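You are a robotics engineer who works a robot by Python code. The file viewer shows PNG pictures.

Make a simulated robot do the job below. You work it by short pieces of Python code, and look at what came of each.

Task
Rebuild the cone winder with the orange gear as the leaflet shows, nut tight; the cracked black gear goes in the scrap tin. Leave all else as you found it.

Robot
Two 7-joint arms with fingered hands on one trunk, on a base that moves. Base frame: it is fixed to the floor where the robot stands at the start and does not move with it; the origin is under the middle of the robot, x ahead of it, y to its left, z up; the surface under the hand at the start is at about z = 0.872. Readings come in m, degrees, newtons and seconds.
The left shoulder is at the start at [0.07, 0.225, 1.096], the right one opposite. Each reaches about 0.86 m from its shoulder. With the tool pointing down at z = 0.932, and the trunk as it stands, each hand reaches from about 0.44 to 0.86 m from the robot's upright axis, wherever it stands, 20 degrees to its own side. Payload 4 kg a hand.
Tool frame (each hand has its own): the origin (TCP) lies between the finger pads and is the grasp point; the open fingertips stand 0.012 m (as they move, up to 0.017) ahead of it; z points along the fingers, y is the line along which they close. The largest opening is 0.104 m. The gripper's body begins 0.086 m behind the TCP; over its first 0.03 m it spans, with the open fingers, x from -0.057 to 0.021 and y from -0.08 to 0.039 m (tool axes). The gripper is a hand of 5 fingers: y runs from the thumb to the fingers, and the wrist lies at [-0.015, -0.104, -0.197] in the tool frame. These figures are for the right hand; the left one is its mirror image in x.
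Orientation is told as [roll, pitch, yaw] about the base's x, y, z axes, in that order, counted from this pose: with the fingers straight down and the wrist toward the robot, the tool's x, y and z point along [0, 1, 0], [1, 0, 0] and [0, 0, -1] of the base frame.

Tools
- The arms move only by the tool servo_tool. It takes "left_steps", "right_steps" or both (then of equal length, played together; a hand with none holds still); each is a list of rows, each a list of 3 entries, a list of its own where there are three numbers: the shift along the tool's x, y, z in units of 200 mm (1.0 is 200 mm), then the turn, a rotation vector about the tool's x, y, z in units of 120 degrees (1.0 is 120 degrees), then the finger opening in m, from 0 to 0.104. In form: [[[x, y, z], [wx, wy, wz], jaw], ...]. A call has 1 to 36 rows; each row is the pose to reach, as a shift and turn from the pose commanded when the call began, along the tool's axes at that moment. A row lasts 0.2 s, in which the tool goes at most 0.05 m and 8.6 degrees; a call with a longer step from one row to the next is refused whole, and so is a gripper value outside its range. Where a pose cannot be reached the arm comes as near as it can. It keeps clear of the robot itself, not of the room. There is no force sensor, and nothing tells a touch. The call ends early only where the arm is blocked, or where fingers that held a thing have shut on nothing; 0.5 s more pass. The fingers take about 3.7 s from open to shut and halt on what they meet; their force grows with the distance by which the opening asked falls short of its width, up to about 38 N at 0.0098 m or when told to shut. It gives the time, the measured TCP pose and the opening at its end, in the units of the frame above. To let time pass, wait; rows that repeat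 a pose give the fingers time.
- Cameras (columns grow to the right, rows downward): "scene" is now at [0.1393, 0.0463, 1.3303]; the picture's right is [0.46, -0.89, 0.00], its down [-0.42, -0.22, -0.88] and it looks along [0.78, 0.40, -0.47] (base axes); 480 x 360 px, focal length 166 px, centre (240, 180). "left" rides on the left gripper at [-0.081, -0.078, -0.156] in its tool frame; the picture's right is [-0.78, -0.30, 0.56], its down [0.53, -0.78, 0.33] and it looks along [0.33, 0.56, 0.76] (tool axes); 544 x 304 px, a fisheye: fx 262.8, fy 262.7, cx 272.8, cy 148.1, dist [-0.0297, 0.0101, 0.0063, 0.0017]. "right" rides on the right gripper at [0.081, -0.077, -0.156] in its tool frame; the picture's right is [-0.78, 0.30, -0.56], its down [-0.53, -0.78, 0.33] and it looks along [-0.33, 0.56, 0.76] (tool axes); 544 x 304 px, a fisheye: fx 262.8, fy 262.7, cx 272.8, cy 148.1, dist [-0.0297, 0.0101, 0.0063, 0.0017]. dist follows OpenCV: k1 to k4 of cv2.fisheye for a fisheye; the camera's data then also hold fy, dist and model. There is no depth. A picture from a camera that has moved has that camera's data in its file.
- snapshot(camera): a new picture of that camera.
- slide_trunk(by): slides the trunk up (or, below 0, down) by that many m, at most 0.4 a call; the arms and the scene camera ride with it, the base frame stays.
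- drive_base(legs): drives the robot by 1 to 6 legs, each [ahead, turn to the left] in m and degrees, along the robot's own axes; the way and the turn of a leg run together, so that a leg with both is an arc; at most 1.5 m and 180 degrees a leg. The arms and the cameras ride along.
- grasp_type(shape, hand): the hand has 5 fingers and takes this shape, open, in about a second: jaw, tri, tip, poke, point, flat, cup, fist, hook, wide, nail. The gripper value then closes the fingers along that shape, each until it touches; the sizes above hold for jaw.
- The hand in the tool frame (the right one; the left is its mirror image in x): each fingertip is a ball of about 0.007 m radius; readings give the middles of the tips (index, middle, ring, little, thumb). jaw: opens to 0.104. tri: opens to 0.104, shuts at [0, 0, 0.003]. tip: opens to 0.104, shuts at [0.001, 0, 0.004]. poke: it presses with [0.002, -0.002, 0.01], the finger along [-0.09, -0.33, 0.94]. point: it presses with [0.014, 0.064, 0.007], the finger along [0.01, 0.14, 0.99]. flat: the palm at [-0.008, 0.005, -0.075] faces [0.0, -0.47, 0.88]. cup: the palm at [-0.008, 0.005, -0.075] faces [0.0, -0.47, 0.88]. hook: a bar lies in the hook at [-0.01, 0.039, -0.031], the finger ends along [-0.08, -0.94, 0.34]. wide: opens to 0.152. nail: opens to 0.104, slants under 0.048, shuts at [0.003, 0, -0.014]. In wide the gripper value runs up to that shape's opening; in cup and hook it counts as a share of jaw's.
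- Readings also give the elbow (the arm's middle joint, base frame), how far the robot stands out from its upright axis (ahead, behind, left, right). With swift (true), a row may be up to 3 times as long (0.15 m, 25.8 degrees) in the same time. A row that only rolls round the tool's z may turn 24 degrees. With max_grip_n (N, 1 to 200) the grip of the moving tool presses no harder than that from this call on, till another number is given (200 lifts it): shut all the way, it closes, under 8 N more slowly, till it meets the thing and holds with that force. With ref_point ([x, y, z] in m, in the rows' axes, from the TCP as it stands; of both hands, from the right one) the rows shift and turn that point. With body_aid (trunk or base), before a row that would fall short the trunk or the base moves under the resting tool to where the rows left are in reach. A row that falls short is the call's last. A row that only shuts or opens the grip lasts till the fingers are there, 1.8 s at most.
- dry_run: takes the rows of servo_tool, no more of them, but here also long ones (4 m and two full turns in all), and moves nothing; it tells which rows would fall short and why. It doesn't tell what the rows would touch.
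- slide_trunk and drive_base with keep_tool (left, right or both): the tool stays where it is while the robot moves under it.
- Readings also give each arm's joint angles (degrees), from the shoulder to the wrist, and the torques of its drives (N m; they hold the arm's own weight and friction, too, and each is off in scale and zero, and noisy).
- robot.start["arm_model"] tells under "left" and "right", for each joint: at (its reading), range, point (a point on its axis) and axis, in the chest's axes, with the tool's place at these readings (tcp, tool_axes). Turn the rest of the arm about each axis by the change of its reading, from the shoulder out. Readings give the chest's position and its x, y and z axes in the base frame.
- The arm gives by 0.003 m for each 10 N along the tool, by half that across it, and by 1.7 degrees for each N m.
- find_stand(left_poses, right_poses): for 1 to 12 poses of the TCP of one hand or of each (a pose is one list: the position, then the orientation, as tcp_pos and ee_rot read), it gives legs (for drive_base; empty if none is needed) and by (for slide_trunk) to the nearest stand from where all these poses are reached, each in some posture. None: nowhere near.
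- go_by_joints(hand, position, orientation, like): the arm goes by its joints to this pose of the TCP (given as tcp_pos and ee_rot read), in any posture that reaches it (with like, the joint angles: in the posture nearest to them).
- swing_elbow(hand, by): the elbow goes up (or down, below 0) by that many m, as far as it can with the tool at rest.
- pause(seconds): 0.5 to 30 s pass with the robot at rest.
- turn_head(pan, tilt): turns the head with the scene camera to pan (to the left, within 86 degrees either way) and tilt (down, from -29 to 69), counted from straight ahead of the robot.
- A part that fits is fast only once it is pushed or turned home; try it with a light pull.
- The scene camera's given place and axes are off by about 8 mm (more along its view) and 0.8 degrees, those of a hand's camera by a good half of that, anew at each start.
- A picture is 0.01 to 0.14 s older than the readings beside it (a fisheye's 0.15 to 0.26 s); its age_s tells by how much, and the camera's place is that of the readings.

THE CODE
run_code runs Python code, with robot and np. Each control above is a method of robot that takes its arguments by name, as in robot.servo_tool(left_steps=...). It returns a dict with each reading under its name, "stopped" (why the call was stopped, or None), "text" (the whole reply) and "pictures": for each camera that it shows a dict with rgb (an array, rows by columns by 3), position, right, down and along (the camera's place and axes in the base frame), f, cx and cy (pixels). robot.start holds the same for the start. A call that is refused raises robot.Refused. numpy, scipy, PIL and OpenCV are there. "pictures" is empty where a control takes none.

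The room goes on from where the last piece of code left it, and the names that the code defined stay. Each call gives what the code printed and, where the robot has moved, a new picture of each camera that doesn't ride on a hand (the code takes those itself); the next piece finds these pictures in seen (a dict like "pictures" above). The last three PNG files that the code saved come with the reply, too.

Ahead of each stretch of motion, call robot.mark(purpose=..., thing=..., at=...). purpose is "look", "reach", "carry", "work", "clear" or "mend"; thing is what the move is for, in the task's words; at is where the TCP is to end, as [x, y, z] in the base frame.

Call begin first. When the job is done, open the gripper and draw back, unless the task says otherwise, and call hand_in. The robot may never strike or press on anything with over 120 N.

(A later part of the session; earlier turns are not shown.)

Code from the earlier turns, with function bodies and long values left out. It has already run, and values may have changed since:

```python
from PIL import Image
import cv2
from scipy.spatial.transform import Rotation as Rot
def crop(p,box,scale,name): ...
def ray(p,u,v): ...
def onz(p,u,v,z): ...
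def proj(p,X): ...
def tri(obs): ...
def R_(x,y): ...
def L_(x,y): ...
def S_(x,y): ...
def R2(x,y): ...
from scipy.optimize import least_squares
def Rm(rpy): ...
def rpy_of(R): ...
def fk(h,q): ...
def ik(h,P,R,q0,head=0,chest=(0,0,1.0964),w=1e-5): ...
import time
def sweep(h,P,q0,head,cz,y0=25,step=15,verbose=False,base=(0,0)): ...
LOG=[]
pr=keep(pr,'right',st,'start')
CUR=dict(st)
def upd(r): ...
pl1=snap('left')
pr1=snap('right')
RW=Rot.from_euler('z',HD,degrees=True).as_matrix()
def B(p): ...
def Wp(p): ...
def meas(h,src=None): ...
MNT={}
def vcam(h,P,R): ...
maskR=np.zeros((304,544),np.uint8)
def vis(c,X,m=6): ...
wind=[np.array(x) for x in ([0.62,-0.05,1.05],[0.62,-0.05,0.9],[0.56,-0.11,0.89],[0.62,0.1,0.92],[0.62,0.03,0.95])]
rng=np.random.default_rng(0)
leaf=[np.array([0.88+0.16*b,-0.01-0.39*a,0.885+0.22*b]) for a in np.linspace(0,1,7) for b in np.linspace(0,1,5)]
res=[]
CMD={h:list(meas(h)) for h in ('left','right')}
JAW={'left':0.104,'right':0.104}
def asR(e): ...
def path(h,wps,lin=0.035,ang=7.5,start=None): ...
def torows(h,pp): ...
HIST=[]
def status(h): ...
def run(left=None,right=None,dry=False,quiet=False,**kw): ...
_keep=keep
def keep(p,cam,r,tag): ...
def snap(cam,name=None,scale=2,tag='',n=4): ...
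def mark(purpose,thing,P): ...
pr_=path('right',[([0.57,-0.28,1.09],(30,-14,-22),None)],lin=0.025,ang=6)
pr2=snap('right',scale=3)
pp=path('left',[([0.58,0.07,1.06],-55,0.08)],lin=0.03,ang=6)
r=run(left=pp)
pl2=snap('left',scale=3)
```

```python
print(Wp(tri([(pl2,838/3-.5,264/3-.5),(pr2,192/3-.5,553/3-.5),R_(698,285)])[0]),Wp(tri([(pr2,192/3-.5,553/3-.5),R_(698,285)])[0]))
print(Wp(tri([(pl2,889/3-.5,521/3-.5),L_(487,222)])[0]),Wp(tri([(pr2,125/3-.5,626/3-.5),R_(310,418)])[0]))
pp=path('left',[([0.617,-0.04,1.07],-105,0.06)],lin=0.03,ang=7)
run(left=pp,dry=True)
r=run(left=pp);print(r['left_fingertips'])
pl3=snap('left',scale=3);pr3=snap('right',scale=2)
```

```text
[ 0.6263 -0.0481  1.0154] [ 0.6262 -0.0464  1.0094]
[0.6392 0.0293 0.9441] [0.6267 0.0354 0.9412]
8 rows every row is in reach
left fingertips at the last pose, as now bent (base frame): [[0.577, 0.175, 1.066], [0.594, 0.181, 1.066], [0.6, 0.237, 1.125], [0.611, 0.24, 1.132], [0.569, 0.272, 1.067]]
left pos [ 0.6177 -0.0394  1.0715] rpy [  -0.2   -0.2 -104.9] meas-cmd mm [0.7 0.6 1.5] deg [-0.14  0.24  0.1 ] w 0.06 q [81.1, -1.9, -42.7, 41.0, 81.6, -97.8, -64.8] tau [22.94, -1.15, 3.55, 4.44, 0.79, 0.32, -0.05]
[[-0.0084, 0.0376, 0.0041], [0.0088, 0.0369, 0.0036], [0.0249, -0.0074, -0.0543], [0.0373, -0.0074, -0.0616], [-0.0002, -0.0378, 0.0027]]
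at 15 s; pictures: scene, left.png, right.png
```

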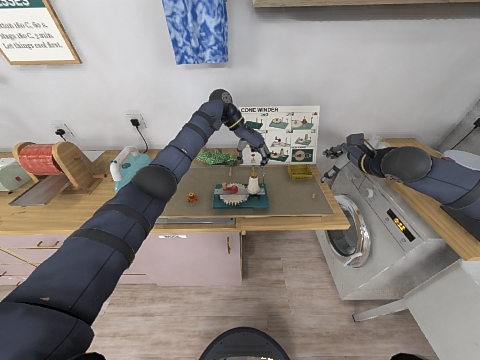

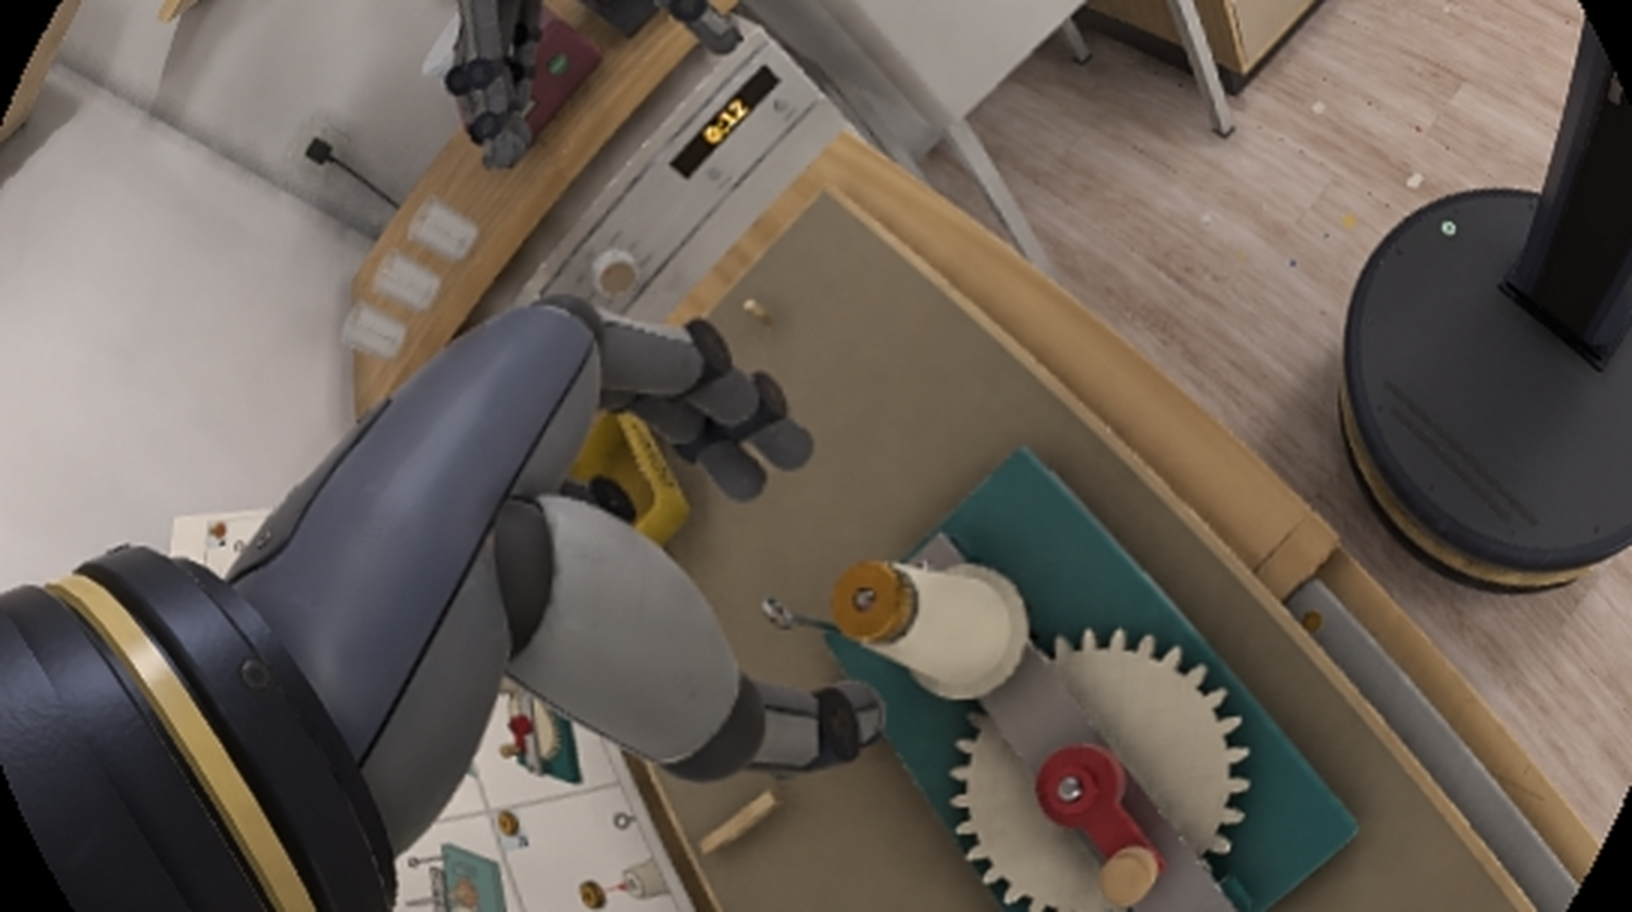

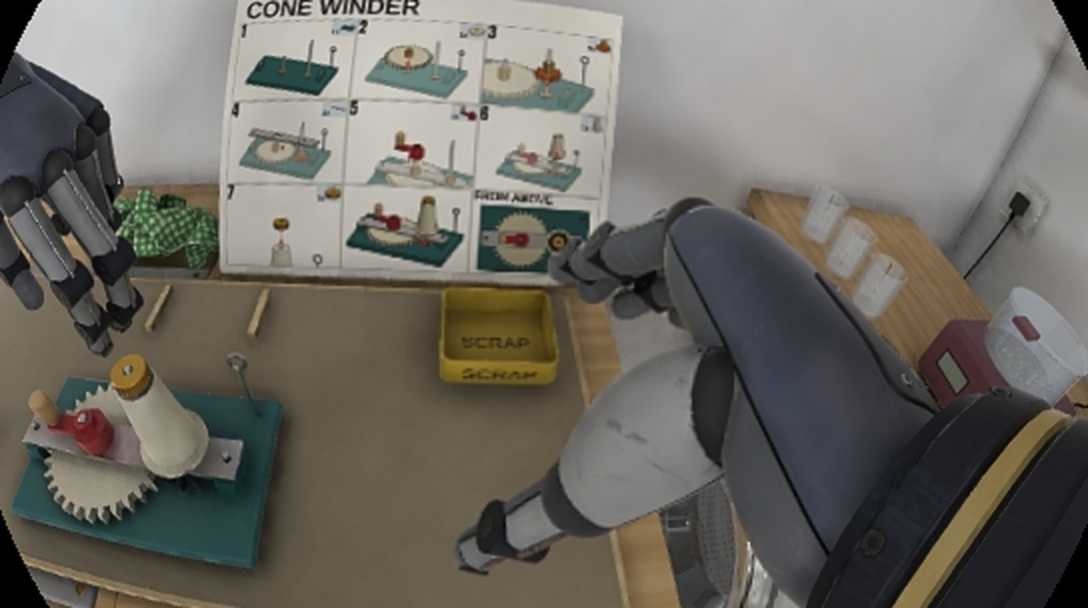

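```python
NOM={h:MNT[h] for h in MNT}
def pose_of(p,h=None):
    """best estimate of the tool pose when picture p was taken"""
    h=h or p['cam'];P,R=meas(h,p)
    if h!=p['cam']: return P,R
    C=Rot.from_matrix(RW.T@np.array([p['right'],p['down'],p['along']]).T).as_matrix()
    R2_=C@NOM[h][1].T;Ra=Rot.from_matrix([R,R2_]).mean().as_matrix()
    P2=Wp(p['position'])-Ra@NOM[h][0]
    return (P+P2)/2,Ra
def C_(p):
    P,R=p.get('pose') or pose_of(p);c=vcam(p['cam'],P,R);c['rgb']=p['rgb'];return c
def projv(c,X):
    d=np.atleast_2d(np.array(X,float))-c['position'];x=d@c['right'];y=d@c['down'];z=d@c['along']
    r=np.maximum(np.hypot(x,y),1e-12);t=np.arctan2(r,z);k=c['dist']
    td=t*(1+k[0]*t**2+k[1]*t**4+k[2]*t**6+k[3]*t**8)
    return np.c_[c['cx']+c['f']*td*x/r,c['cy']+c['fy']*td*y/r]
OBS=[]
def add(p,s,d,sig=0.6):
    for n,(x,y) in d.items(): OBS.append((p['id'],n,x/s-.5,y/s-.5,sig))
add(pl1,2,dict(cpin=(680,79),lpin=(636,184),FR=(858,19),FL=(716,258),BL=(582,182),screw=(832,203)))
add(pl2,3,dict(npin=(839,264),cpin=(889,521),rpin=(957,288),FR=(1111,262),FL=(1057,765),screw=(1184,591)))
add(pl3,3,dict(npin=(864,598),cpin=(1069,788),FR=(1024,448),FL=(1357,826),screw=(1311,620),peg=(751,305),matFR=(829,186)))
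add(pr1,2,dict(npin=(191,161),cpin=(81,199),rpin=(246,246),FR=(265,356),BR=(289,186),BL=(29,139),screw=(61,394),peg=(518,314),matFR=(564,428)))
add(pr2,3,dict(npin=(192,553),cpin=(125,626),rpin=(340,683),lpin=(55,636),FR=(383,843),BR=(424,600),BL=(106,566),FL=(22,765),screw=(124,882)))
PTS={}
def BA(OBS,tool_obs=(),verbose=True,sp=0.0004,sr=0.1):
    ids=sorted({o[0] for o in OBS});names=[n for n in sorted({o[1] for o in OBS}) if sum(o[1]==n for o in OBS)>1]
    O=[o for o in OBS if o[1] in names]
    X0=np.array([PTS[n] if n in PTS else tri([(C_(LOG[o[0]]),o[2],o[3]) for o in O if o[1]==n])[0] for n in names])
    base={i:pose_of(LOG[i]) for i in ids}
    grp={i:(np.array([names.index(o[1]) for o in O if o[0]==i],int),np.array([o[2:5] for o in O if o[0]==i])) for i in ids}
    def unpack(x):
        for k,h in enumerate(('left','right')):
            MNT[h]=(NOM[h][0]+x[6*k:6*k+3],Rot.from_rotvec(x[6*k+3:6*k+6]).as_matrix()@NOM[h][1])
        poses={i:(base[i][0]+x[12+6*k:15+6*k],Rot.from_rotvec(x[15+6*k:18+6*k]).as_matrix()@base[i][1]) for k,i in enumerate(ids)}
        return poses,x[12+6*len(ids):].reshape(-1,3)
    pri=np.r_[np.tile([.004]*3+[np.radians(.5)]*3,2),np.tile([sp]*3+[np.radians(sr)]*3,len(ids))]
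    def f(x):
        poses,X=unpack(x);r=[x[:len(pri)]/pri]
        for i in ids:
            k,o=grp[i];e=((projv(vcam(LOG[i]['cam'],*poses[i]),X[k])-o[:,:2])/o[:,2:]).ravel()
            r.append(np.sign(e)*np.sqrt(4*np.log1p(e*e/4)))
        for h,Xt,u,v,s in tool_obs: r.append((projv(vcam(h,np.zeros(3),np.eye(3)),Xt)[0]-[u,v])/s)
        return np.concatenate(r)
    x0=np.r_[np.concatenate([np.r_[MNT[h][0]-NOM[h][0],Rot.from_matrix(MNT[h][1]@NOM[h][1].T).as_rotvec()] for h in ('left','right')]),np.zeros(6*len(ids)),X0.ravel()]
    s=least_squares(f,x0,x_scale=0.001,max_nfev=40)
    poses,X=unpack(s.x);sd=np.sqrt(np.diag(np.linalg.pinv(s.jac.T@s.jac)))
    for i in ids: LOG[i]['pose']=poses[i]
    for n,x in zip(names,X): PTS[n]=x
    if verbose:
        print('rms',np.sqrt(np.mean(s.fun**2)),len(s.fun))
        for k,h in enumerate(('left','right')): print(h,np.round(s.x[6*k:6*k+3]*1000,1),np.round(np.degrees(s.x[6*k+3:6*k+6]),2),'sd',np.round(sd[6*k:6*k+3]*1000,1),np.round(np.degrees(sd[6*k+3:6*k+6]),2))
        for k,i in enumerate(ids): print(i,LOG[i]['cam'],np.round(s.x[12+6*k:15+6*k]*1000,1),np.round(np.degrees(s.x[15+6*k:18+6*k]),2))
        for k,n in enumerate(names):
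            if not n.startswith('_'): print(n,X[k],np.round(sd[12+6*len(ids)+3*k:][:3]*1000,1))
    return s
s=BA(OBS)
def overlay(p,box,scale,name,pts=(),curves=(),c=None):
    c=c or C_(p)
    im=np.array(Image.fromarray(p['rgb']).crop(box).resize((int((box[2]-box[0])*scale),int((box[3]-box[1])*scale)),Image.BICUBIC))
    f=lambda X:(projv(c,X)+.5-box[:2])*scale-.5
    for X in pts:
        q=f(X)[0];cv2.drawMarker(im,(int(round(q[0])),int(round(q[1]))),(0,255,0),cv2.MARKER_CROSS,12,1)
    for X in curves:
        for q in f(X): cv2.circle(im,(int(round(q[0])),int(round(q[1]))),1,(0,255,255),-1)
    if name: Image.fromarray(im).save(name)
    return im
def ball(c,X,r,n=40):
    d=X-c['position'];d/=np.linalg.norm(d);a=np.cross(d,[0,0,1.]);a/=np.linalg.norm(a);b=np.cross(d,a);t=np.linspace(0,2*np.pi,n,endpoint=False)
    return X+r*(np.outer(np.cos(t),a)+np.outer(np.sin(t),b))
def circ(X,r,n=48,R=np.eye(3)):
    t=np.linspace(0,2*np.pi,n,endpoint=False);return np.array(X)+r*np.c_[np.cos(t),np.sin(t),0*t]@R.T
def tips(p,h=None):
    h=h or p['cam'];P,R=(p.get('pose') if h==p['cam'] else None) or pose_of(p,h);return [P+R@np.array(t) for t in p[h+'_fingertips']]
overlay(pl3,(210,110,350,270),7,'a.png',curves=[ball(C_(pl3),t,.007) for t in tips(pl3)]);
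overlay(pr2,(215,100,355,300),6,'b.png',curves=[ball(C_(pr2),t,.007) for t in tips(pr2)]);
```

```text
rms 0.6372858420193978 116
left [-11.   -5.3   0.8] [0.31 0.36 0.07] sd [1.7 1.8 2.2] [0.3  0.28 0.31]
right [-0.7 -0.1  0.7] [ 0.16 -0.06  0.91] sd [2.3 2.  2. ] [0.27 0.31 0.31]
3 left [-0.1  0.1 -0.1] [ 0.05  0.02 -0.04]
4 right [ 0.1 -0.1  0. ] [-0.02 -0.01 -0.05]
7 right [-0.1  0.1 -0. ] [0.   0.01 0.03]
8 left [ 0.1 -0.4  0. ] [-0.02 -0.04 -0.07]
9 left [0.  0.3 0.1] [0.   0.02 0.11]
BL [0.6918 0.114  0.8979] [2.4 2.  3. ]
BR [ 0.6886 -0.115   0.8992] [3.3 1.8 3.9]
FL [0.5565 0.1168 0.8953] [1.4 1.4 2.8]
FR [ 0.5544 -0.1134  0.8976] [1.5 1.3 2.7]
cpin [0.6229 0.0286 0.9491] [1.7 1.3 2.3]
lpin [0.6246 0.1031 0.9224] [2.  1.6 2.7]
matFR [ 0.5141 -0.3624  0.8888] [2.5 6.7 7.4]
npin [ 0.6213 -0.0514  1.0149] [1.7 1.4 2. ]
peg [ 0.6048 -0.3087  0.9129] [2.9 4.6 5.6]
rpin [ 0.6213 -0.09    0.9244] [2.  1.4 2.6]
screw [0.514  0.0383 0.8765] [1.1 1.  2.8]
at 15 s; pictures: a.png, b.png
```

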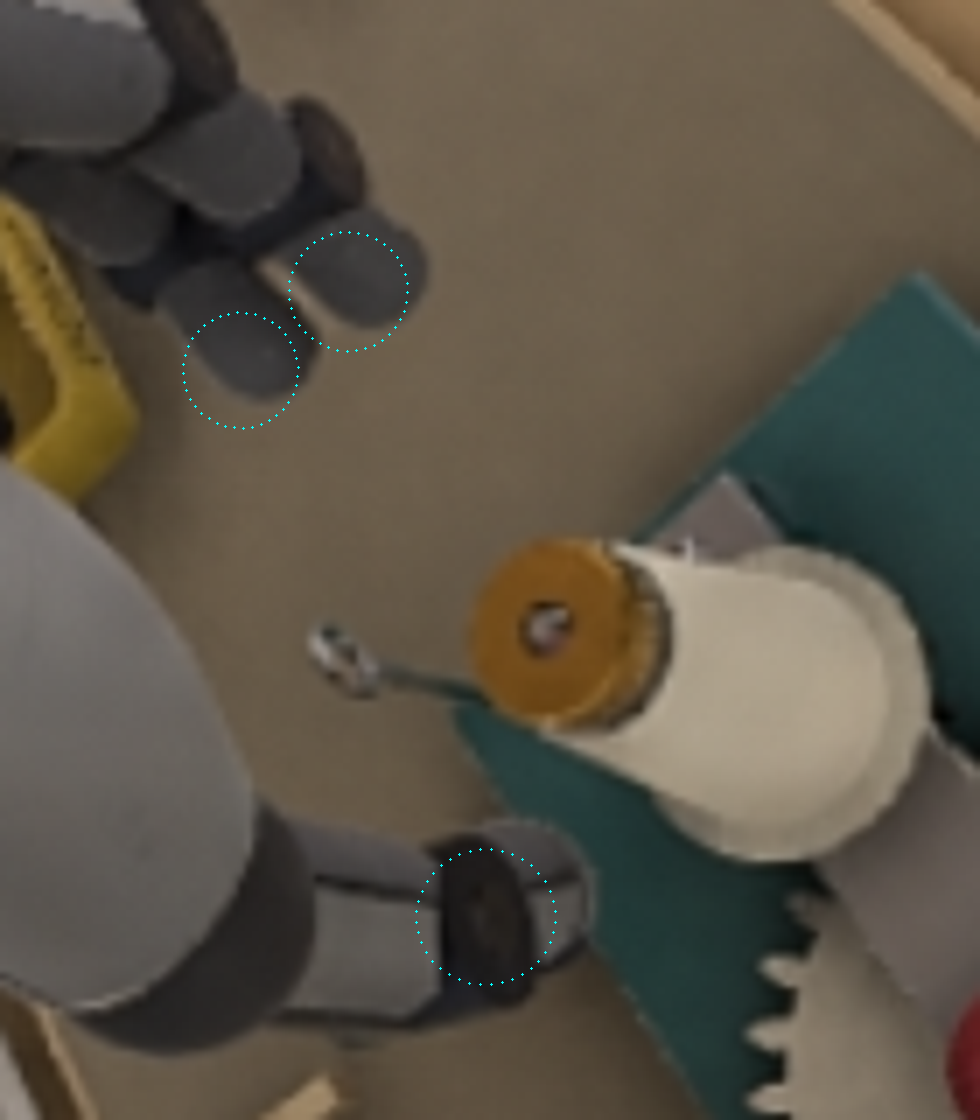

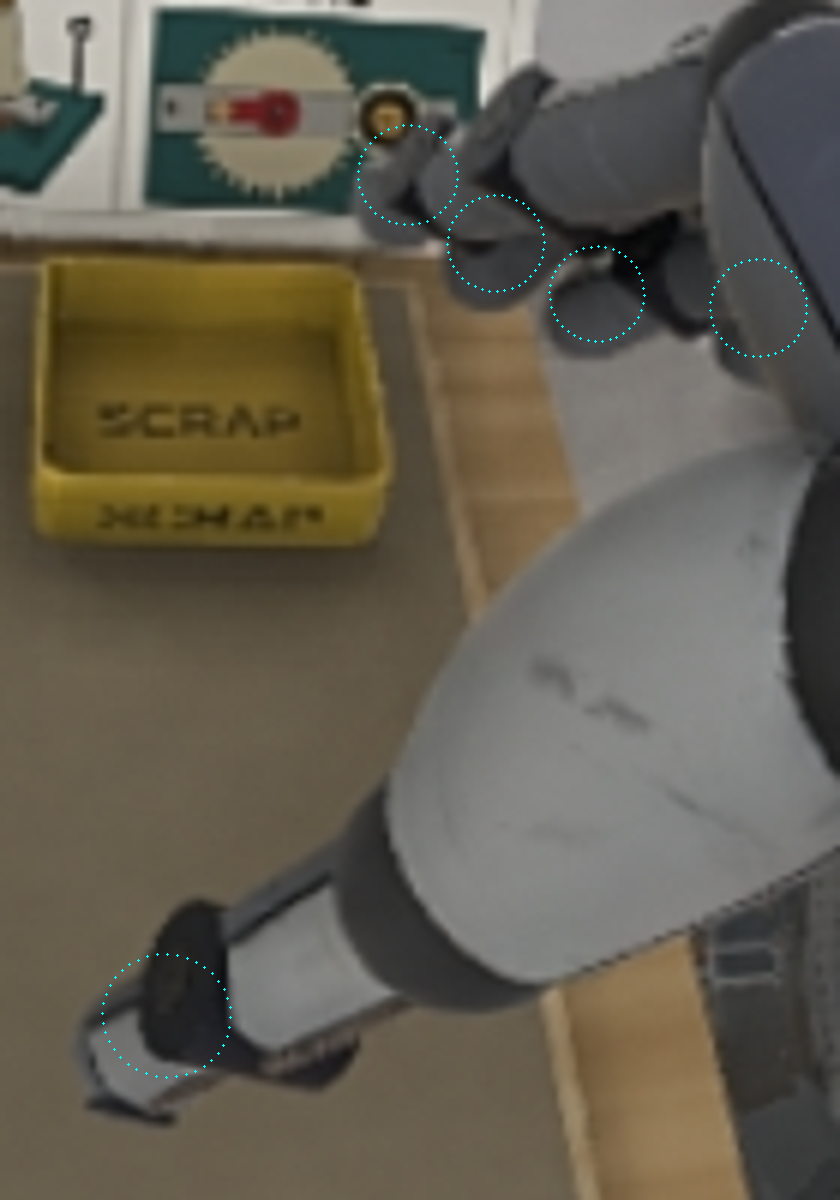

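```python
maskL=np.zeros((304,544),np.uint8)
cv2.fillPoly(maskL,[np.array([(0,185),(70,180),(125,120),(180,92),(240,100),(278,140),(260,175),(250,215),(305,220),(308,275),(240,275),(170,240),(140,304),(0,304)])],1)
HM={'left':cv2.dilate(maskL,np.ones((9,9))),'right':cv2.dilate(maskR,np.ones((9,9)))}
def okpx(h,q,m=10):
    return m<q[0]<544-m and m<q[1]<304-m and np.hypot(q[0]-272,q[1]-148)<275 and not HM[h][int(q[1]),int(q[0])]
def gray(p): 
    if 'g' not in p: p['g']=cv2.cvtColor(p['rgb'],cv2.COLOR_RGB2GRAY).astype(np.float32)
    return p['g']
def rect(p,X,a,b,res,n,m=None,color=False,c=None):
    m=m or n
    i,j=np.meshgrid(np.arange(-n,n+1),np.arange(-m,m+1))
    q=projv(c or C_(p),np.array(X)+res*(np.outer(i.ravel(),a)+np.outer(j.ravel(),b))).astype(np.float32)
    return cv2.remap(p['rgb'] if color else gray(p),q[:,0].reshape(i.shape),q[:,1].reshape(i.shape),cv2.INTER_CUBIC)
def topview(p,X,res,n,m=None,c=None): return rect(p,X,[0,-1,0],[-1,0,0],res,n,m,True,c)
def ncc(A,Bm):
    r=cv2.matchTemplate(Bm,A,cv2.TM_CCOEFF_NORMED);_,mx,_,(x,y)=cv2.minMaxLoc(r)
    if x in (0,r.shape[1]-1) or y in (0,r.shape[0]-1): return None
    H=np.array([[r[y,x+1]-2*mx+r[y,x-1],(r[y+1,x+1]-r[y+1,x-1]-r[y-1,x+1]+r[y-1,x-1])/4],[0,r[y+1,x]-2*mx+r[y-1,x]]]);H[1,0]=H[0,1]
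    if np.linalg.eigvalsh(H).max()>-0.025: return None
    d=-np.linalg.solve(H,[(r[y,x+1]-r[y,x-1])/2,(r[y+1,x]-r[y-1,x])/2])
    return mx,x+d[0]-(r.shape[1]-1)/2,y+d[1]-(r.shape[0]-1)/2
lb=[tri([(C_(pr2),a[0]/3-.5,a[1]/3-.5),(C_(pl2),b[0]/3-.5,b[1]/3-.5)]) for a,b in (((366,43),(281,359)),((739,43),(428,42)),((724,305),(644,108)),((532,158),(460,217)))]
print(lb)
Lp=np.array([x[0] for x in lb]);Ln=np.linalg.svd(Lp-Lp.mean(0))[2][2];Ln*=np.sign(Ln[2]);print(Ln)
def in_table(X): return X[0]>0.45 and X[1]>-0.41
def floor_ok(c,X):
    o=c['position'];Y=o+(X-o)*(0.86-o[2])/(X[2]-o[2])
    return (not in_table(Y)) and np.hypot(*X[:2])>0.36 and X[1]>-0.62 and (X[0]<0.46 or X[1]<-0.05)
PLANES=[('leaf',Lp.mean(0),Ln,lambda c,X:-0.40<X[1]<-0.015 and 0.89<X[2]<1.11),
        ('floor',np.zeros(3),np.array([0,0,1.]),floor_ok),
        ('gear',np.array([0,0,0.909]),np.array([0,0,1.]),lambda c,X:0.05<np.hypot(X[0]-.623,X[1]-.029)<0.07 and X[0]>0.66),
        ('counter',np.array([0,0,0.868]),np.array([0,0,1.]),lambda c,X:0.475<X[0]<0.505 and -0.38<X[1]<0.02)]
def match_all(views,tag='_'):
    out=[];k=0
    for pn,X0,nrm,test in PLANES:
        a=np.cross(nrm,[1.,0,0]);a/=np.linalg.norm(a);b=np.cross(nrm,a);done=[]
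        for ref in views:
            c=C_(ref)
            for q in cv2.goodFeaturesToTrack(cv2.GaussianBlur(gray(ref),(0,0),1),1500,0.0003,11,blockSize=7)[:,0]:
                if not okpx(ref['cam'],q): continue
                d=ray(c,*q);t=(X0-c['position'])@nrm/(d@nrm)
                if t<0: continue
                X=c['position']+t*d
                if not test(c,X): continue
                res=t/263*0.8
                if any(np.linalg.norm(X-y)<res*18 for y in done): continue
                A=rect(ref,X,a,b,res,11);o=[]
                for p in views:
                    if p is ref: continue
                    c2=C_(p)
                    if not okpx(p['cam'],projv(c2,X)[0]) or not test(c2,X): continue
                    m=ncc(A,rect(p,X,a,b,res,18))
                    if m and m[0]>0.8:
                        o.append((p['id'],f'{tag}{pn}{k}',*projv(c2,X+res*(m[1]*a+m[2]*b))[0],0.35))
                if o: out+=o+[(ref['id'],f'{tag}{pn}{k}',*q,0.35)];PTS[f'{tag}{pn}{k}']=X;k+=1;done.append(X)
        print(pn,len(done))
    return out
views=[pr2,pl2,pl3,pr1,pl1]
AUTO=match_all(views)
from collections import Counter
print(Counter((o[0],o[1][:4]) for o in AUTO))
t0=time.time();s=BA(OBS+AUTO);print(time.time()-t0)
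overlay(pl3,(210,110,350,270),7,'a.png',curves=[ball(C_(pl3),t,.007) for t in tips(pl3)]);
```

```text
[(array([ 0.9987, -0.0072,  1.1054]), [array([-0.1, -1. ]), array([1. , 0.3])]), (array([ 0.9954, -0.2761,  1.1074]), [array([ 0. , -1.5]), array([1.2, 0.5])]), (array([ 0.9023, -0.2802,  0.9479]), [array([-0. , -0.9]), array([0.7, 0.2])]), (array([ 0.9537, -0.1423,  1.0303]), [array([-0. , -1.5]), array([1.3, 0.4])])]
[-0.8645  0.0155  0.5024]
leaf 35
floor 15
gear 4
counter 0
Counter({(7, '_lea'): 34, (8, '_lea'): 29, (8, '_flo'): 12, (4, '_lea'): 11, (3, '_flo'): 10, (4, '_flo'): 7, (9, '_flo'): 6, (9, '_lea'): 5, (8, '_gea'): 4, (3, '_gea'): 4, (4, '_gea'): 3, (9, '_gea'): 3, (7, '_gea'): 1})
rms 0.5973099139051673 374
left [-11.5  -3.6   1. ] [0.57 0.23 0.34] sd [1.1 0.9 1.7] [0.11 0.14 0.22]
right [-2.2 -2.2  0.6] [0.02 0.11 0.66] sd [1.5 1.2 1.7] [0.16 0.17 0.19]
3 left [-0.2  0.2 -0.2] [-0.03 -0.03 -0.07]
4 right [ 0.1 -0.4 -0.1] [-0.07 -0.02 -0.04]
7 right [-0.3  0.3  0.2] [0.06 0.01 0.05]
8 left [ 0.3 -0.6  0.1] [ 0.16  0.01 -0.34]
9 left [-0.   0.5  0.1] [-0.06  0.06  0.41]
BL [0.6877 0.1125 0.9012] [2.1 1.6 2.4]
BR [ 0.6875 -0.1143  0.8996] [2.9 1.4 3.7]
FL [0.5544 0.1156 0.8973] [1.2 1.2 2.4]
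FR [ 0.5526 -0.1134  0.8984] [1.3 1.1 2.2]
cpin [0.6202 0.028  0.9508] [1.5 1.  1.9]
lpin [0.6216 0.1016 0.9246] [1.8 1.3 2.3]
matFR [ 0.5137 -0.3617  0.8892] [2.  4.7 5. ]
npin [ 0.6188 -0.0515  1.0159] [1.4 1.  1.7]
peg [ 0.6037 -0.3078  0.9133] [2.4 3.5 4. ]
rpin [ 0.6189 -0.09    0.9257] [1.7 1.1 2.2]
screw [0.5122 0.0377 0.8779] [1.  0.8 2.3]
2.6554784774780273
at 15 s; pictures: a.png
```

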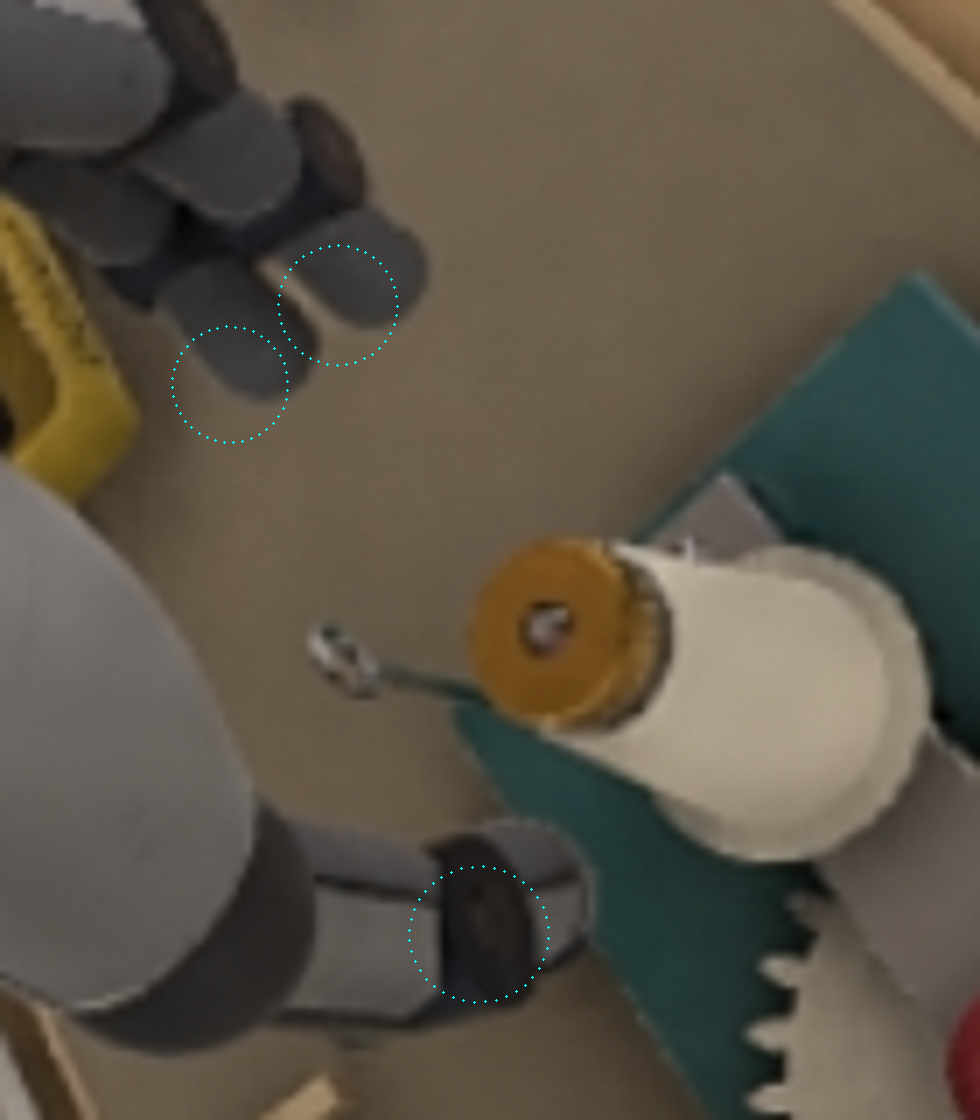

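```python
for o in sorted(OBS+AUTO,key=lambda o:o[1]):
    if o[1] in PTS and not o[1].startswith('_leaf'):
        print(o[0],o[1],np.round(PTS[o[1]],3),np.round(o[2:4]),np.round(projv(C_(LOG[o[0]]),PTS[o[1]])[0]-o[2:4],1))
ims=[topview(p,[0.35,-0.15,0],0.003,150,90) for p in (pl1,pl2,pl3,pr1)]
Image.fromarray(np.vstack([np.hstack(ims[:2]),np.hstack(ims[2:])])).resize((1505,905),Image.BICUBIC).save('a.png')
for p in (pl1,pl2,pl3,pr1,pr2,pr3):
    h=p['cam'];P,R=meas(h,p);C=Rot.from_matrix(RW.T@np.array([p['right'],p['down'],p['along']]).T).as_matrix()
    print(h,(R.T@(Wp(p['position'])-P)-NOM[h][0])*1000,np.degrees(Rot.from_matrix(C@NOM[h][1].T@R.T).as_rotvec()),p['position'],p[h+'_tcp_pos'])
```

```text
3 BL [0.688 0.112 0.901] [290.  90.] [-0.6 -0.1]
4 BL [0.688 0.112 0.901] [14. 69.] [0.4 0.3]
7 BL [0.688 0.112 0.901] [ 35. 188.] [-0.3  0.2]
4 BR [ 0.687 -0.114  0.9  ] [144.  92.] [ 0. -0.]
7 BR [ 0.687 -0.114  0.9  ] [141. 200.] [-0.  0.]
3 FL [0.554 0.116 0.897] [358. 128.] [-0.2  0.6]
8 FL [0.554 0.116 0.897] [352. 254.] [-2.2 -0.6]
9 FL [0.554 0.116 0.897] [452. 275.] [ 0.4 -0.4]
7 FL [0.554 0.116 0.897] [  7. 254.] [ 0.  -0.1]
3 FR [ 0.553 -0.113  0.898] [428.   9.] [0.5 0.6]
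8 FR [ 0.553 -0.113  0.898] [370.  87.] [-1.  -0.1]
9 FR [ 0.553 -0.113  0.898] [341. 149.] [-1.8  0.2]
4 FR [ 0.553 -0.113  0.898] [132. 178.] [0.3 0.7]
7 FR [ 0.553 -0.113  0.898] [127. 280.] [-0.6  0.1]
9 _floor35 [ 0.03  -0.401  0.107] [431.  87.] [-0.1 -0.2]
8 _floor35 [ 0.03  -0.401  0.107] [524. 122.] [-0.1  0.2]
4 _floor36 [ 0.391 -0.318  0.014] [164. 261.] [0.1 0. ]
3 _floor36 [ 0.391 -0.318  0.014] [488. 145.] [ 0.  -0.1]
8 _floor36 [ 0.391 -0.318  0.014] [450. 148.] [0.  0.2]
9 _floor37 [ 0.163 -0.525  0.122] [395.  91.] [0. 0.]
8 _floor37 [ 0.163 -0.525  0.122] [494.  95.] [ 0. -0.]
4 _floor38 [ 0.355 -0.557  0.005] [211. 267.] [ 0.  -0.1]
3 _floor38 [ 0.355 -0.557  0.005] [511. 107.] [ 0.1 -0.1]
8 _floor38 [ 0.355 -0.557  0.005] [454. 102.] [0.  0.2]
3 _floor39 [ 0.32  -0.339  0.011] [502. 148.] [-0.  0.]
8 _floor39 [ 0.32  -0.339  0.011] [464. 144.] [ 0. -0.]
3 _floor40 [0.414 0.284 0.015] [413. 259.] [-0.1 -0. ]
8 _floor40 [0.414 0.284 0.015] [432. 284.] [ 0.1 -0. ]
9 _floor41 [ 0.166 -0.372  0.092] [419. 111.] [-0. -0.]
8 _floor41 [ 0.166 -0.372  0.092] [497. 130.] [-0.  0.]
4 _floor42 [ 0.36  -0.444  0.006] [189. 267.] [ 0.1 -0.1]
3 _floor42 [ 0.36  -0.444  0.006] [503. 126.] [ 0.1 -0.1]
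8 _floor42 [ 0.36  -0.444  0.006] [455. 123.] [0.1 0.2]
9 _floor43 [ 0.008 -0.534  0.13 ] [412.  68.] [-0. -0.]
8 _floor43 [ 0.008 -0.534  0.13 ] [524.  92.] [-0.  0.]
4 _floor44 [ 0.35  -0.118  0.016] [122. 268.] [0.1 0. ]
3 _floor44 [ 0.35  -0.118  0.016] [476. 188.] [ 0.  -0.1]
8 _floor44 [ 0.35  -0.118  0.016] [458. 192.] [0.  0.2]
3 _floor45 [0.227 0.286 0.143] [451. 289.] [-5.8  0. ]
9 _floor45 [0.227 0.286 0.143] [520. 218.] [-0.  -0.1]
8 _floor46 [ 0.008 -0.47   0.118] [526. 106.] [ 0.  -0.1]
9 _floor46 [ 0.008 -0.47   0.118] [422.  75.] [0.  0.1]
3 _floor47 [ 0.26  -0.526  0.01 ] [526. 121.] [0.1 0. ]
4 _floor47 [ 0.26  -0.526  0.01 ] [207. 286.] [-0.  -0.1]
8 _floor48 [ 0.246 -0.442  0.012] [477. 123.] [0.1 0.1]
3 _floor48 [ 0.246 -0.442  0.012] [523. 137.] [ 0.  -0.1]
4 _floor48 [ 0.246 -0.442  0.012] [191. 290.] [ 0.  -0.1]
4 _floor49 [0.351 0.321 0.008] [ 30. 258.] [0.  0.2]
3 _floor49 [0.351 0.321 0.008] [418. 274.] [-0.2 -0.1]
8 _gear50 [0.671 0.059 0.914] [274. 199.] [ 0.1 -0.2]
4 _gear50 [0.671 0.059 0.914] [38. 79.] [-0.1 -0.4]
3 _gear50 [0.671 0.059 0.914] [312.  62.] [0.1 0.2]
7 _gear50 [0.671 0.059 0.914] [ 49. 194.] [-0.   0.1]
9 _gear51 [0.674 0.004 0.914] [320. 271.] [0.2 0.1]
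4 _gear51 [0.674 0.004 0.914] [71. 82.] [ 0.2 -0.1]
3 _gear51 [0.674 0.004 0.914] [330.  36.] [ 0.1 -0.1]
8 _gear51 [0.674 0.004 0.914] [279. 161.] [ 0. -0.]
9 _gear52 [0.68  0.028 0.914] [327. 288.] [0.4 0.1]
4 _gear52 [0.68  0.028 0.914] [58. 77.] [ 0.1 -0.2]
3 _gear52 [0.68  0.028 0.914] [319.  46.] [0.1 0.1]
8 _gear52 [0.68  0.028 0.914] [273. 177.] [-0.1 -0.2]
8 _gear53 [ 0.658 -0.016  0.914] [291. 148.] [0.  0.1]
3 _gear53 [ 0.658 -0.016  0.914] [344.  29.] [ 0.1 -0.1]
9 _gear53 [ 0.658 -0.016  0.914] [321. 252.] [-0.  0.]
3 cpin [0.62  0.028 0.951] [340.  39.] [-0.3  0.3]
8 cpin [0.62  0.028 0.951] [296. 173.] [-0.3 -0.3]
9 cpin [0.62  0.028 0.951] [356. 262.] [ 0.5 -0.2]
4 cpin [0.62  0.028 0.951] [40. 99.] [0.3 0.2]
7 cpin [0.62  0.028 0.951] [ 41. 208.] [-0.1 -0.3]
3 lpin [0.622 0.102 0.925] [318.  92.] [0. 0.]
7 lpin [0.622 0.102 0.925] [ 18. 212.] [-0. -0.]
9 matFR [ 0.514 -0.362  0.889] [276.  62.] [-1.2  0.2]
4 matFR [ 0.514 -0.362  0.889] [282. 214.] [-0.3  0.6]
8 npin [ 0.619 -0.051  1.016] [279.  88.] [-0.2  0.1]
9 npin [ 0.619 -0.051  1.016] [288. 199.] [-0.1  0.1]
4 npin [ 0.619 -0.051  1.016] [95. 80.] [0.2 0.1]
7 npin [ 0.619 -0.051  1.016] [ 64. 184.] [-0.3  0.2]
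9 peg [ 0.604 -0.308  0.913] [250. 101.] [-0.8  0.1]
4 peg [ 0.604 -0.308  0.913] [258. 156.] [-0.3  0.5]
8 rpin [ 0.619 -0.09   0.926] [318.  96.] [-0.3  0.1]
4 rpin [ 0.619 -0.09   0.926] [122. 122.] [0.3 0.2]
7 rpin [ 0.619 -0.09   0.926] [113. 227.] [-0.2  0.1]
3 screw [0.512 0.038 0.878] [416. 101.] [-0.1  0.1]
8 screw [0.512 0.038 0.878] [394. 196.] [-0.2  0.4]
9 screw [0.512 0.038 0.878] [436. 206.] [-0.  -0.6]
4 screw [0.512 0.038 0.878] [ 30. 196.] [ 0.3 -0. ]
7 screw [0.512 0.038 0.878] [ 41. 294.] [-0.1 -0.1]
left [ 1.4765  0.1967 -0.7349] [0.1469 0.0599 0.1083] [0.293  0.3418 1.1983] [0.3719, 0.42, 1.0412]
left [ 0.1867 -0.3581 -0.3404] [-0.0175 -0.0832 -0.212 ] [0.3869 0.2803 1.216 ] [0.495, 0.3111, 1.0593]
left [-1.9658 -0.4411 -0.4879] [ 0.0237 -0.1378  0.0171] [0.482  0.2887 1.2285] [0.5765, 0.2253, 1.0715]
right [ 0.618  -0.5109  1.1   ] [ 0.0005 -0.0698  0.0966] [0.4625 0.1144 1.2565] [0.5403, 0.0326, 1.1011]
right [-0.3987  1.5613  1.3741] [-0.1655  0.0281 -0.0991] [ 0.5164 -0.0272  1.2392] [0.6327, -0.0128, 1.0889]
right [-0.8678  1.1137  1.8058] [-0.1243  0.0466 -0.0338] [ 0.5164 -0.0277  1.2389] [0.633, -0.0133, 1.0893]
at 15 s; pictures: a.png
```

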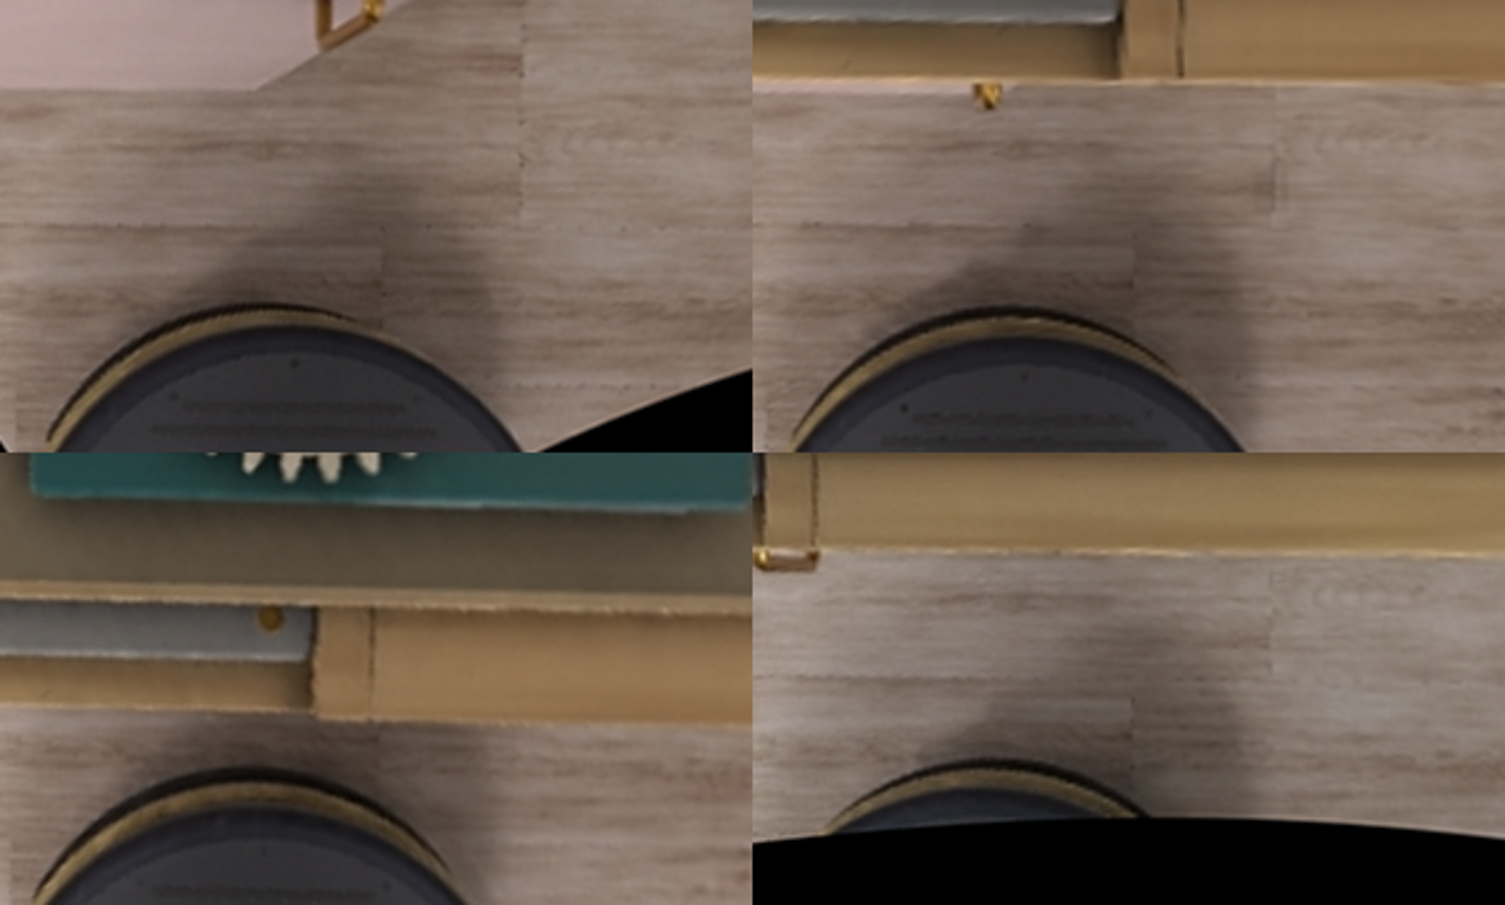

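```python
INTR={'left':np.zeros(3),'right':np.zeros(3)}
def vcam(h,P,R):
    t,C=MNT[h];C=R@C;k=INTR[h]
    return dict(position=P+R@t,right=C[:,0],down=C[:,1],along=C[:,2],f=262.8*(1+k[0]),fy=262.7*(1+k[0]),cx=272.8+263*k[1],cy=148.1+263*k[2],dist=pr['dist'],model='fisheye')
def BA(OBS,tool_obs=(),verbose=True,sp=0.0006,sr=0.07,si=1e-5,extra=None):
    ids=sorted({o[0] for o in OBS});cn=Counter(o[1] for o in OBS);names=[n for n in sorted(cn) if cn[n]>1]
    O=[o for o in OBS if cn[o[1]]>1]
    X0=np.array([PTS[n] if n in PTS else tri([(C_(LOG[o[0]]),o[2],o[3]) for o in O if o[1]==n])[0] for n in names])
    base={i:pose_of(LOG[i]) for i in ids}
    grp={i:(np.array([names.index(o[1]) for o in O if o[0]==i],int),np.array([o[2:5] for o in O if o[0]==i])) for i in ids}
    fl=[k for k,n in enumerate(names) if 'floor' in n];lf=[k for k,n in enumerate(names) if 'leaf' in n]
    same=[[k for k,n in enumerate(names) if 'gear' in n],[k for k,n in enumerate(names) if n in('FL','FR','BL','BR')]]
    N0=18
    def unpack(x):
        for k,h in enumerate(('left','right')):
            MNT[h]=(NOM[h][0]+x[6*k:6*k+3],Rot.from_rotvec(x[6*k+3:6*k+6]).as_matrix()@NOM[h][1]);INTR[h]=x[12+3*k:15+3*k].copy()
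        poses={i:(base[i][0]+x[N0+6*k:N0+3+6*k],Rot.from_rotvec(x[N0+3+6*k:N0+6+6*k]).as_matrix()@base[i][1]) for k,i in enumerate(ids)}
        return poses,x[N0+6*len(ids):].reshape(-1,3)
    pri=np.r_[np.tile([.005]*3+[np.radians(.6)]*3,2),[si]*6,np.tile([sp]*3+[np.radians(sr)]*3,len(ids))]
    rob=lambda e:np.sign(e)*np.sqrt(4*np.log1p(e*e/4))
    def f(x):
        poses,X=unpack(x);r=[x[:len(pri)]/pri]
        for i in ids:
            k,o=grp[i];r.append(rob(((projv(vcam(LOG[i]['cam'],*poses[i]),X[k])-o[:,:2])/o[:,2:]).ravel()))
        r.append(X[fl,2]/0.002)
        A=np.c_[X[lf,1:],np.ones(len(lf))];r.append(rob((A@np.linalg.lstsq(A,X[lf,0],rcond=None)[0]-X[lf,0])/0.0005))
        for g in same:
            if g: r.append((X[g,2]-X[g,2].mean())/0.0007)
        for h,Xt,u,v,s in tool_obs: r.append((projv(vcam(h,np.zeros(3),np.eye(3)),Xt)[0]-[u,v])/s)
        if extra: r.append(extra(dict(zip(names,X)),poses))
        return np.concatenate(r)
    x0=np.r_[np.concatenate([np.r_[MNT[h][0]-NOM[h][0],Rot.from_matrix(MNT[h][1]@NOM[h][1].T).as_rotvec()] for h in ('left','right')]),np.zeros(6+6*len(ids)),X0.ravel()]
    s=least_squares(f,x0,x_scale=0.001,max_nfev=40)
    poses,X=unpack(s.x);sd=np.sqrt(np.diag(np.linalg.inv(s.jac.T@s.jac)))
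    for i in ids: LOG[i]['pose']=poses[i]
    for n,x in zip(names,X): PTS[n]=x
    if verbose:
        print('cost',np.sum(s.fun**2),len(s.fun)-len(x0))
        for k,h in enumerate(('left','right')): print(h,np.round(s.x[6*k:6*k+3]*1000,1),np.round(np.degrees(s.x[6*k+3:6*k+6]),2),'sd',np.round(sd[6*k:6*k+3]*1000,1),np.round(np.degrees(sd[6*k+3:6*k+6]),2),'intr',INTR[h],sd[12+3*k:15+3*k])
        for k,i in enumerate(ids): print(i,LOG[i]['cam'],np.round(s.x[N0+6*k:N0+3+6*k]*1000,1),np.round(np.degrees(s.x[N0+3+6*k:N0+6+6*k]),2))
        for k,n in enumerate(names):
            if not n.startswith('_'): print(n,X[k],np.round(sd[N0+6*len(ids)+3*k:][:3]*1000,1))
    return s
s=BA(OBS,verbose=False)
AUTO=[o[:4]+(0.2,) for o in match_all(views)]
s=BA(OBS+AUTO,si=0.01)
s=BA(OBS+AUTO)
for o in AUTO:
    e=projv(C_(LOG[o[0]]),PTS[o[1]])[0]-o[2:4]
    if np.hypot(*e)>0.45: print(o[0],o[1],np.round(o[2:4]),np.round(e,1))
```

```text
leaf 34
floor 13
gear 4
counter 0
cost 184.12191944967128 191
left [-12.1  -3.    5.4] [-0.14  1.15 -0.3 ] sd [1.1 1.  2.4] [0.23 0.24 0.25] intr [-0.0129 -0.0123 -0.0036] [0.0027 0.0045 0.0036]
right [-2.7 -1.3  2.4] [-0.18  0.64  0.09] sd [1.5 1.4 2.5] [0.28 0.28 0.23] intr [-0.0085 -0.0109 -0.0051] [0.0032 0.0054 0.0047]
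3 left [-0.3  0.5 -0.2] [-0.03 -0.05 -0.03]
4 right [ 0.1 -0.7 -0.3] [-0.    0.02 -0.02]
7 right [-0.4  0.5  0.4] [ 0.01 -0.03  0.01]
8 left [ 0.6 -1.2 -0.1] [ 0.12  0.08 -0.38]
9 left [-0.   0.9  0.2] [-0.1  -0.    0.41]
BL [0.6907 0.1164 0.8971] [2.  1.7 2.2]
BR [ 0.6912 -0.1134  0.8966] [2.1 1.4 2.2]
FL [0.5542 0.1171 0.8963] [1.2 1.1 2.2]
FR [ 0.5539 -0.1131  0.8962] [1.3 1.2 2.1]
cpin [0.621  0.0296 0.9494] [1.5 1.  2.1]
lpin [0.6219 0.1039 0.9231] [1.7 1.4 2.3]
matFR [ 0.5163 -0.3654  0.886 ] [1.8 4.6 4.8]
npin [ 0.6201 -0.0505  1.0145] [1.5 1.  1.9]
peg [ 0.6075 -0.3104  0.9107] [2.2 3.5 4. ]
rpin [ 0.6207 -0.0894  0.924 ] [1.6 1.2 2.3]
screw [0.5125 0.0386 0.8753] [1.  0.9 2.3]
cost 226.89753721560157 191
left [-11.2  -4.5  -0.3] [0.64 0.38 0.12] sd [1.1 0.9 1.9] [0.08 0.09 0.19] intr [-0. -0. -0.] [0. 0. 0.]
right [-4.1 -0.6 -1.7] [0.02 0.24 0.54] sd [1.3 1.3 1.9] [0.1  0.11 0.17] intr [ 0. -0.  0.] [0. 0. 0.]
3 left [-0.2  0.7 -0.3] [-0.09 -0.03 -0.07]
4 right [ 0.2 -0.3 -0.2] [-0.02  0.01  0.02]
7 right [-0.4  0.1  0.1] [ 0.03 -0.   -0.02]
8 left [ 0.2 -1.3  0.8] [ 0.14  0.05 -0.43]
9 left [ 0.1  0.8 -0.5] [-0.07 -0.02  0.51]
BL [0.6925 0.1153 0.8967] [1.8 1.5 2.1]
BR [ 0.6918 -0.1151  0.8962] [1.9 1.4 2.1]
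FL [0.5556 0.1172 0.8959] [1.2 1.1 2.1]
FR [ 0.5548 -0.1145  0.8959] [1.2 1.1 2. ]
cpin [0.6227 0.0289 0.949 ] [1.4 1.  2. ]
lpin [0.6238 0.1033 0.9226] [1.6 1.3 2.3]
matFR [ 0.5166 -0.3693  0.8821] [1.7 4.3 4.7]
npin [ 0.6215 -0.0518  1.0146] [1.4 1.  1.8]
peg [ 0.6082 -0.3134  0.9079] [2.  3.3 3.8]
rpin [ 0.6214 -0.0909  0.9238] [1.5 1.1 2.2]
screw [0.5134 0.0383 0.8752] [1.  0.9 2.2]
9 _leaf5 [191. 259.] [0.1 0.6]
9 _leaf9 [169. 250.] [-0.2  0.6]
9 _leaf14 [168. 272.] [0.1 0.5]
at 15 s; pictures: none, as the robot has not moved
```

```python
pl4=snap('left',scale=0)
r=robot.snapshot(camera='left');print({k:v for k,v in r.items() if k!='pictures'},r['pictures']['left']['age_s'],pl3['age_s'],pl4['position'],pl3['position'])
def shift(p,q,pts,n=12):
    return [None if (m:=ncc(gray(p)[y-n:y+n+1,x-n:x+n+1],gray(q)[y-n-6:y+n+7,x-n-6:x+n+7])) is None else np.round(m,2).tolist() for x,y in pts]
print(shift(pl3,pl4,[(288,200),(356,262),(240,40),(470,60),(106,50)]))
print(shift(pr2,pr3,[(64,184),(245,170),(200,60),(430,120),(510,100)]))
```

```text
{'stopped': None, 'text': 'taken', 'taken': ''} 0.255 0.255 [0.482  0.2887 1.2285] [0.482  0.2887 1.2285]
[[1.0, 0.01, 0.02], [1.0, -0.02, 0.01], [1.0, 0.0, 0.0], [1.0, -0.0, 0.03], [1.0, -0.01, -0.01]]
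[[0.8, -0.63, 0.42], [0.91, -0.33, 1.27], [0.98, -0.39, 1.18], [0.97, -0.61, 1.0], [0.98, -0.69, 0.94]]
at 15 s; pictures: none, as the robot has not moved
```

```python
def wait(t=0.5): return upd(robot.pause(seconds=t))
wait();status('left');status('right')
pl4=snap('left',scale=0);pr4=snap('right',scale=0)
print(shift(pl3,pl4,[(288,200),(356,262),(240,40),(470,60),(106,50)]))
print(shift(pr3,pr4,[(64,184),(245,170),(200,60),(430,120),(510,100)]))
print(pl4['position'],pl3['position'],pl4['along'],pl3['along'])
```

```text
left pos [ 0.6176 -0.0395  1.0715] rpy [  -0.2   -0.2 -104.9] meas-cmd mm [0.6 0.5 1.5] deg [-0.14  0.24  0.1 ] w 0.06 q [81.0, -1.9, -42.7, 41.1, 81.6, -97.8, -64.7] tau [21.81, -0.04, 3.7, 4.7, 0.69, 0.41, 0.02]
right pos [ 0.568  -0.2794  1.0894] rpy [ 30.1 -14.2 -22.2] meas-cmd mm [-2.   0.6 -0.6] deg [ 0.01 -0.22 -0.18] w 0.1036 q [74.1, 74.7, -69.0, 122.5, -133.5, 54.7, -92.7] tau [11.21, 2.5, 8.81, 0.68, -0.73, -0.58, -0.11]
[[0.84, 1.5, 1.22], [0.85, 2.97, -0.08], [0.94, -2.95, 3.24], [0.98, -3.29, -1.12], [0.98, -2.94, 5.26]]
[[0.92, 0.36, 0.09], [0.98, 0.24, 0.05], [0.98, 0.39, 0.11], [0.98, 0.24, 0.04], [0.99, 0.12, 0.09]]
[0.4819 0.2885 1.2285] [0.482  0.2887 1.2285] [ 0.4257 -0.49   -0.7608] [ 0.4253 -0.4905 -0.7607]
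at 15 s; pictures: scene
```

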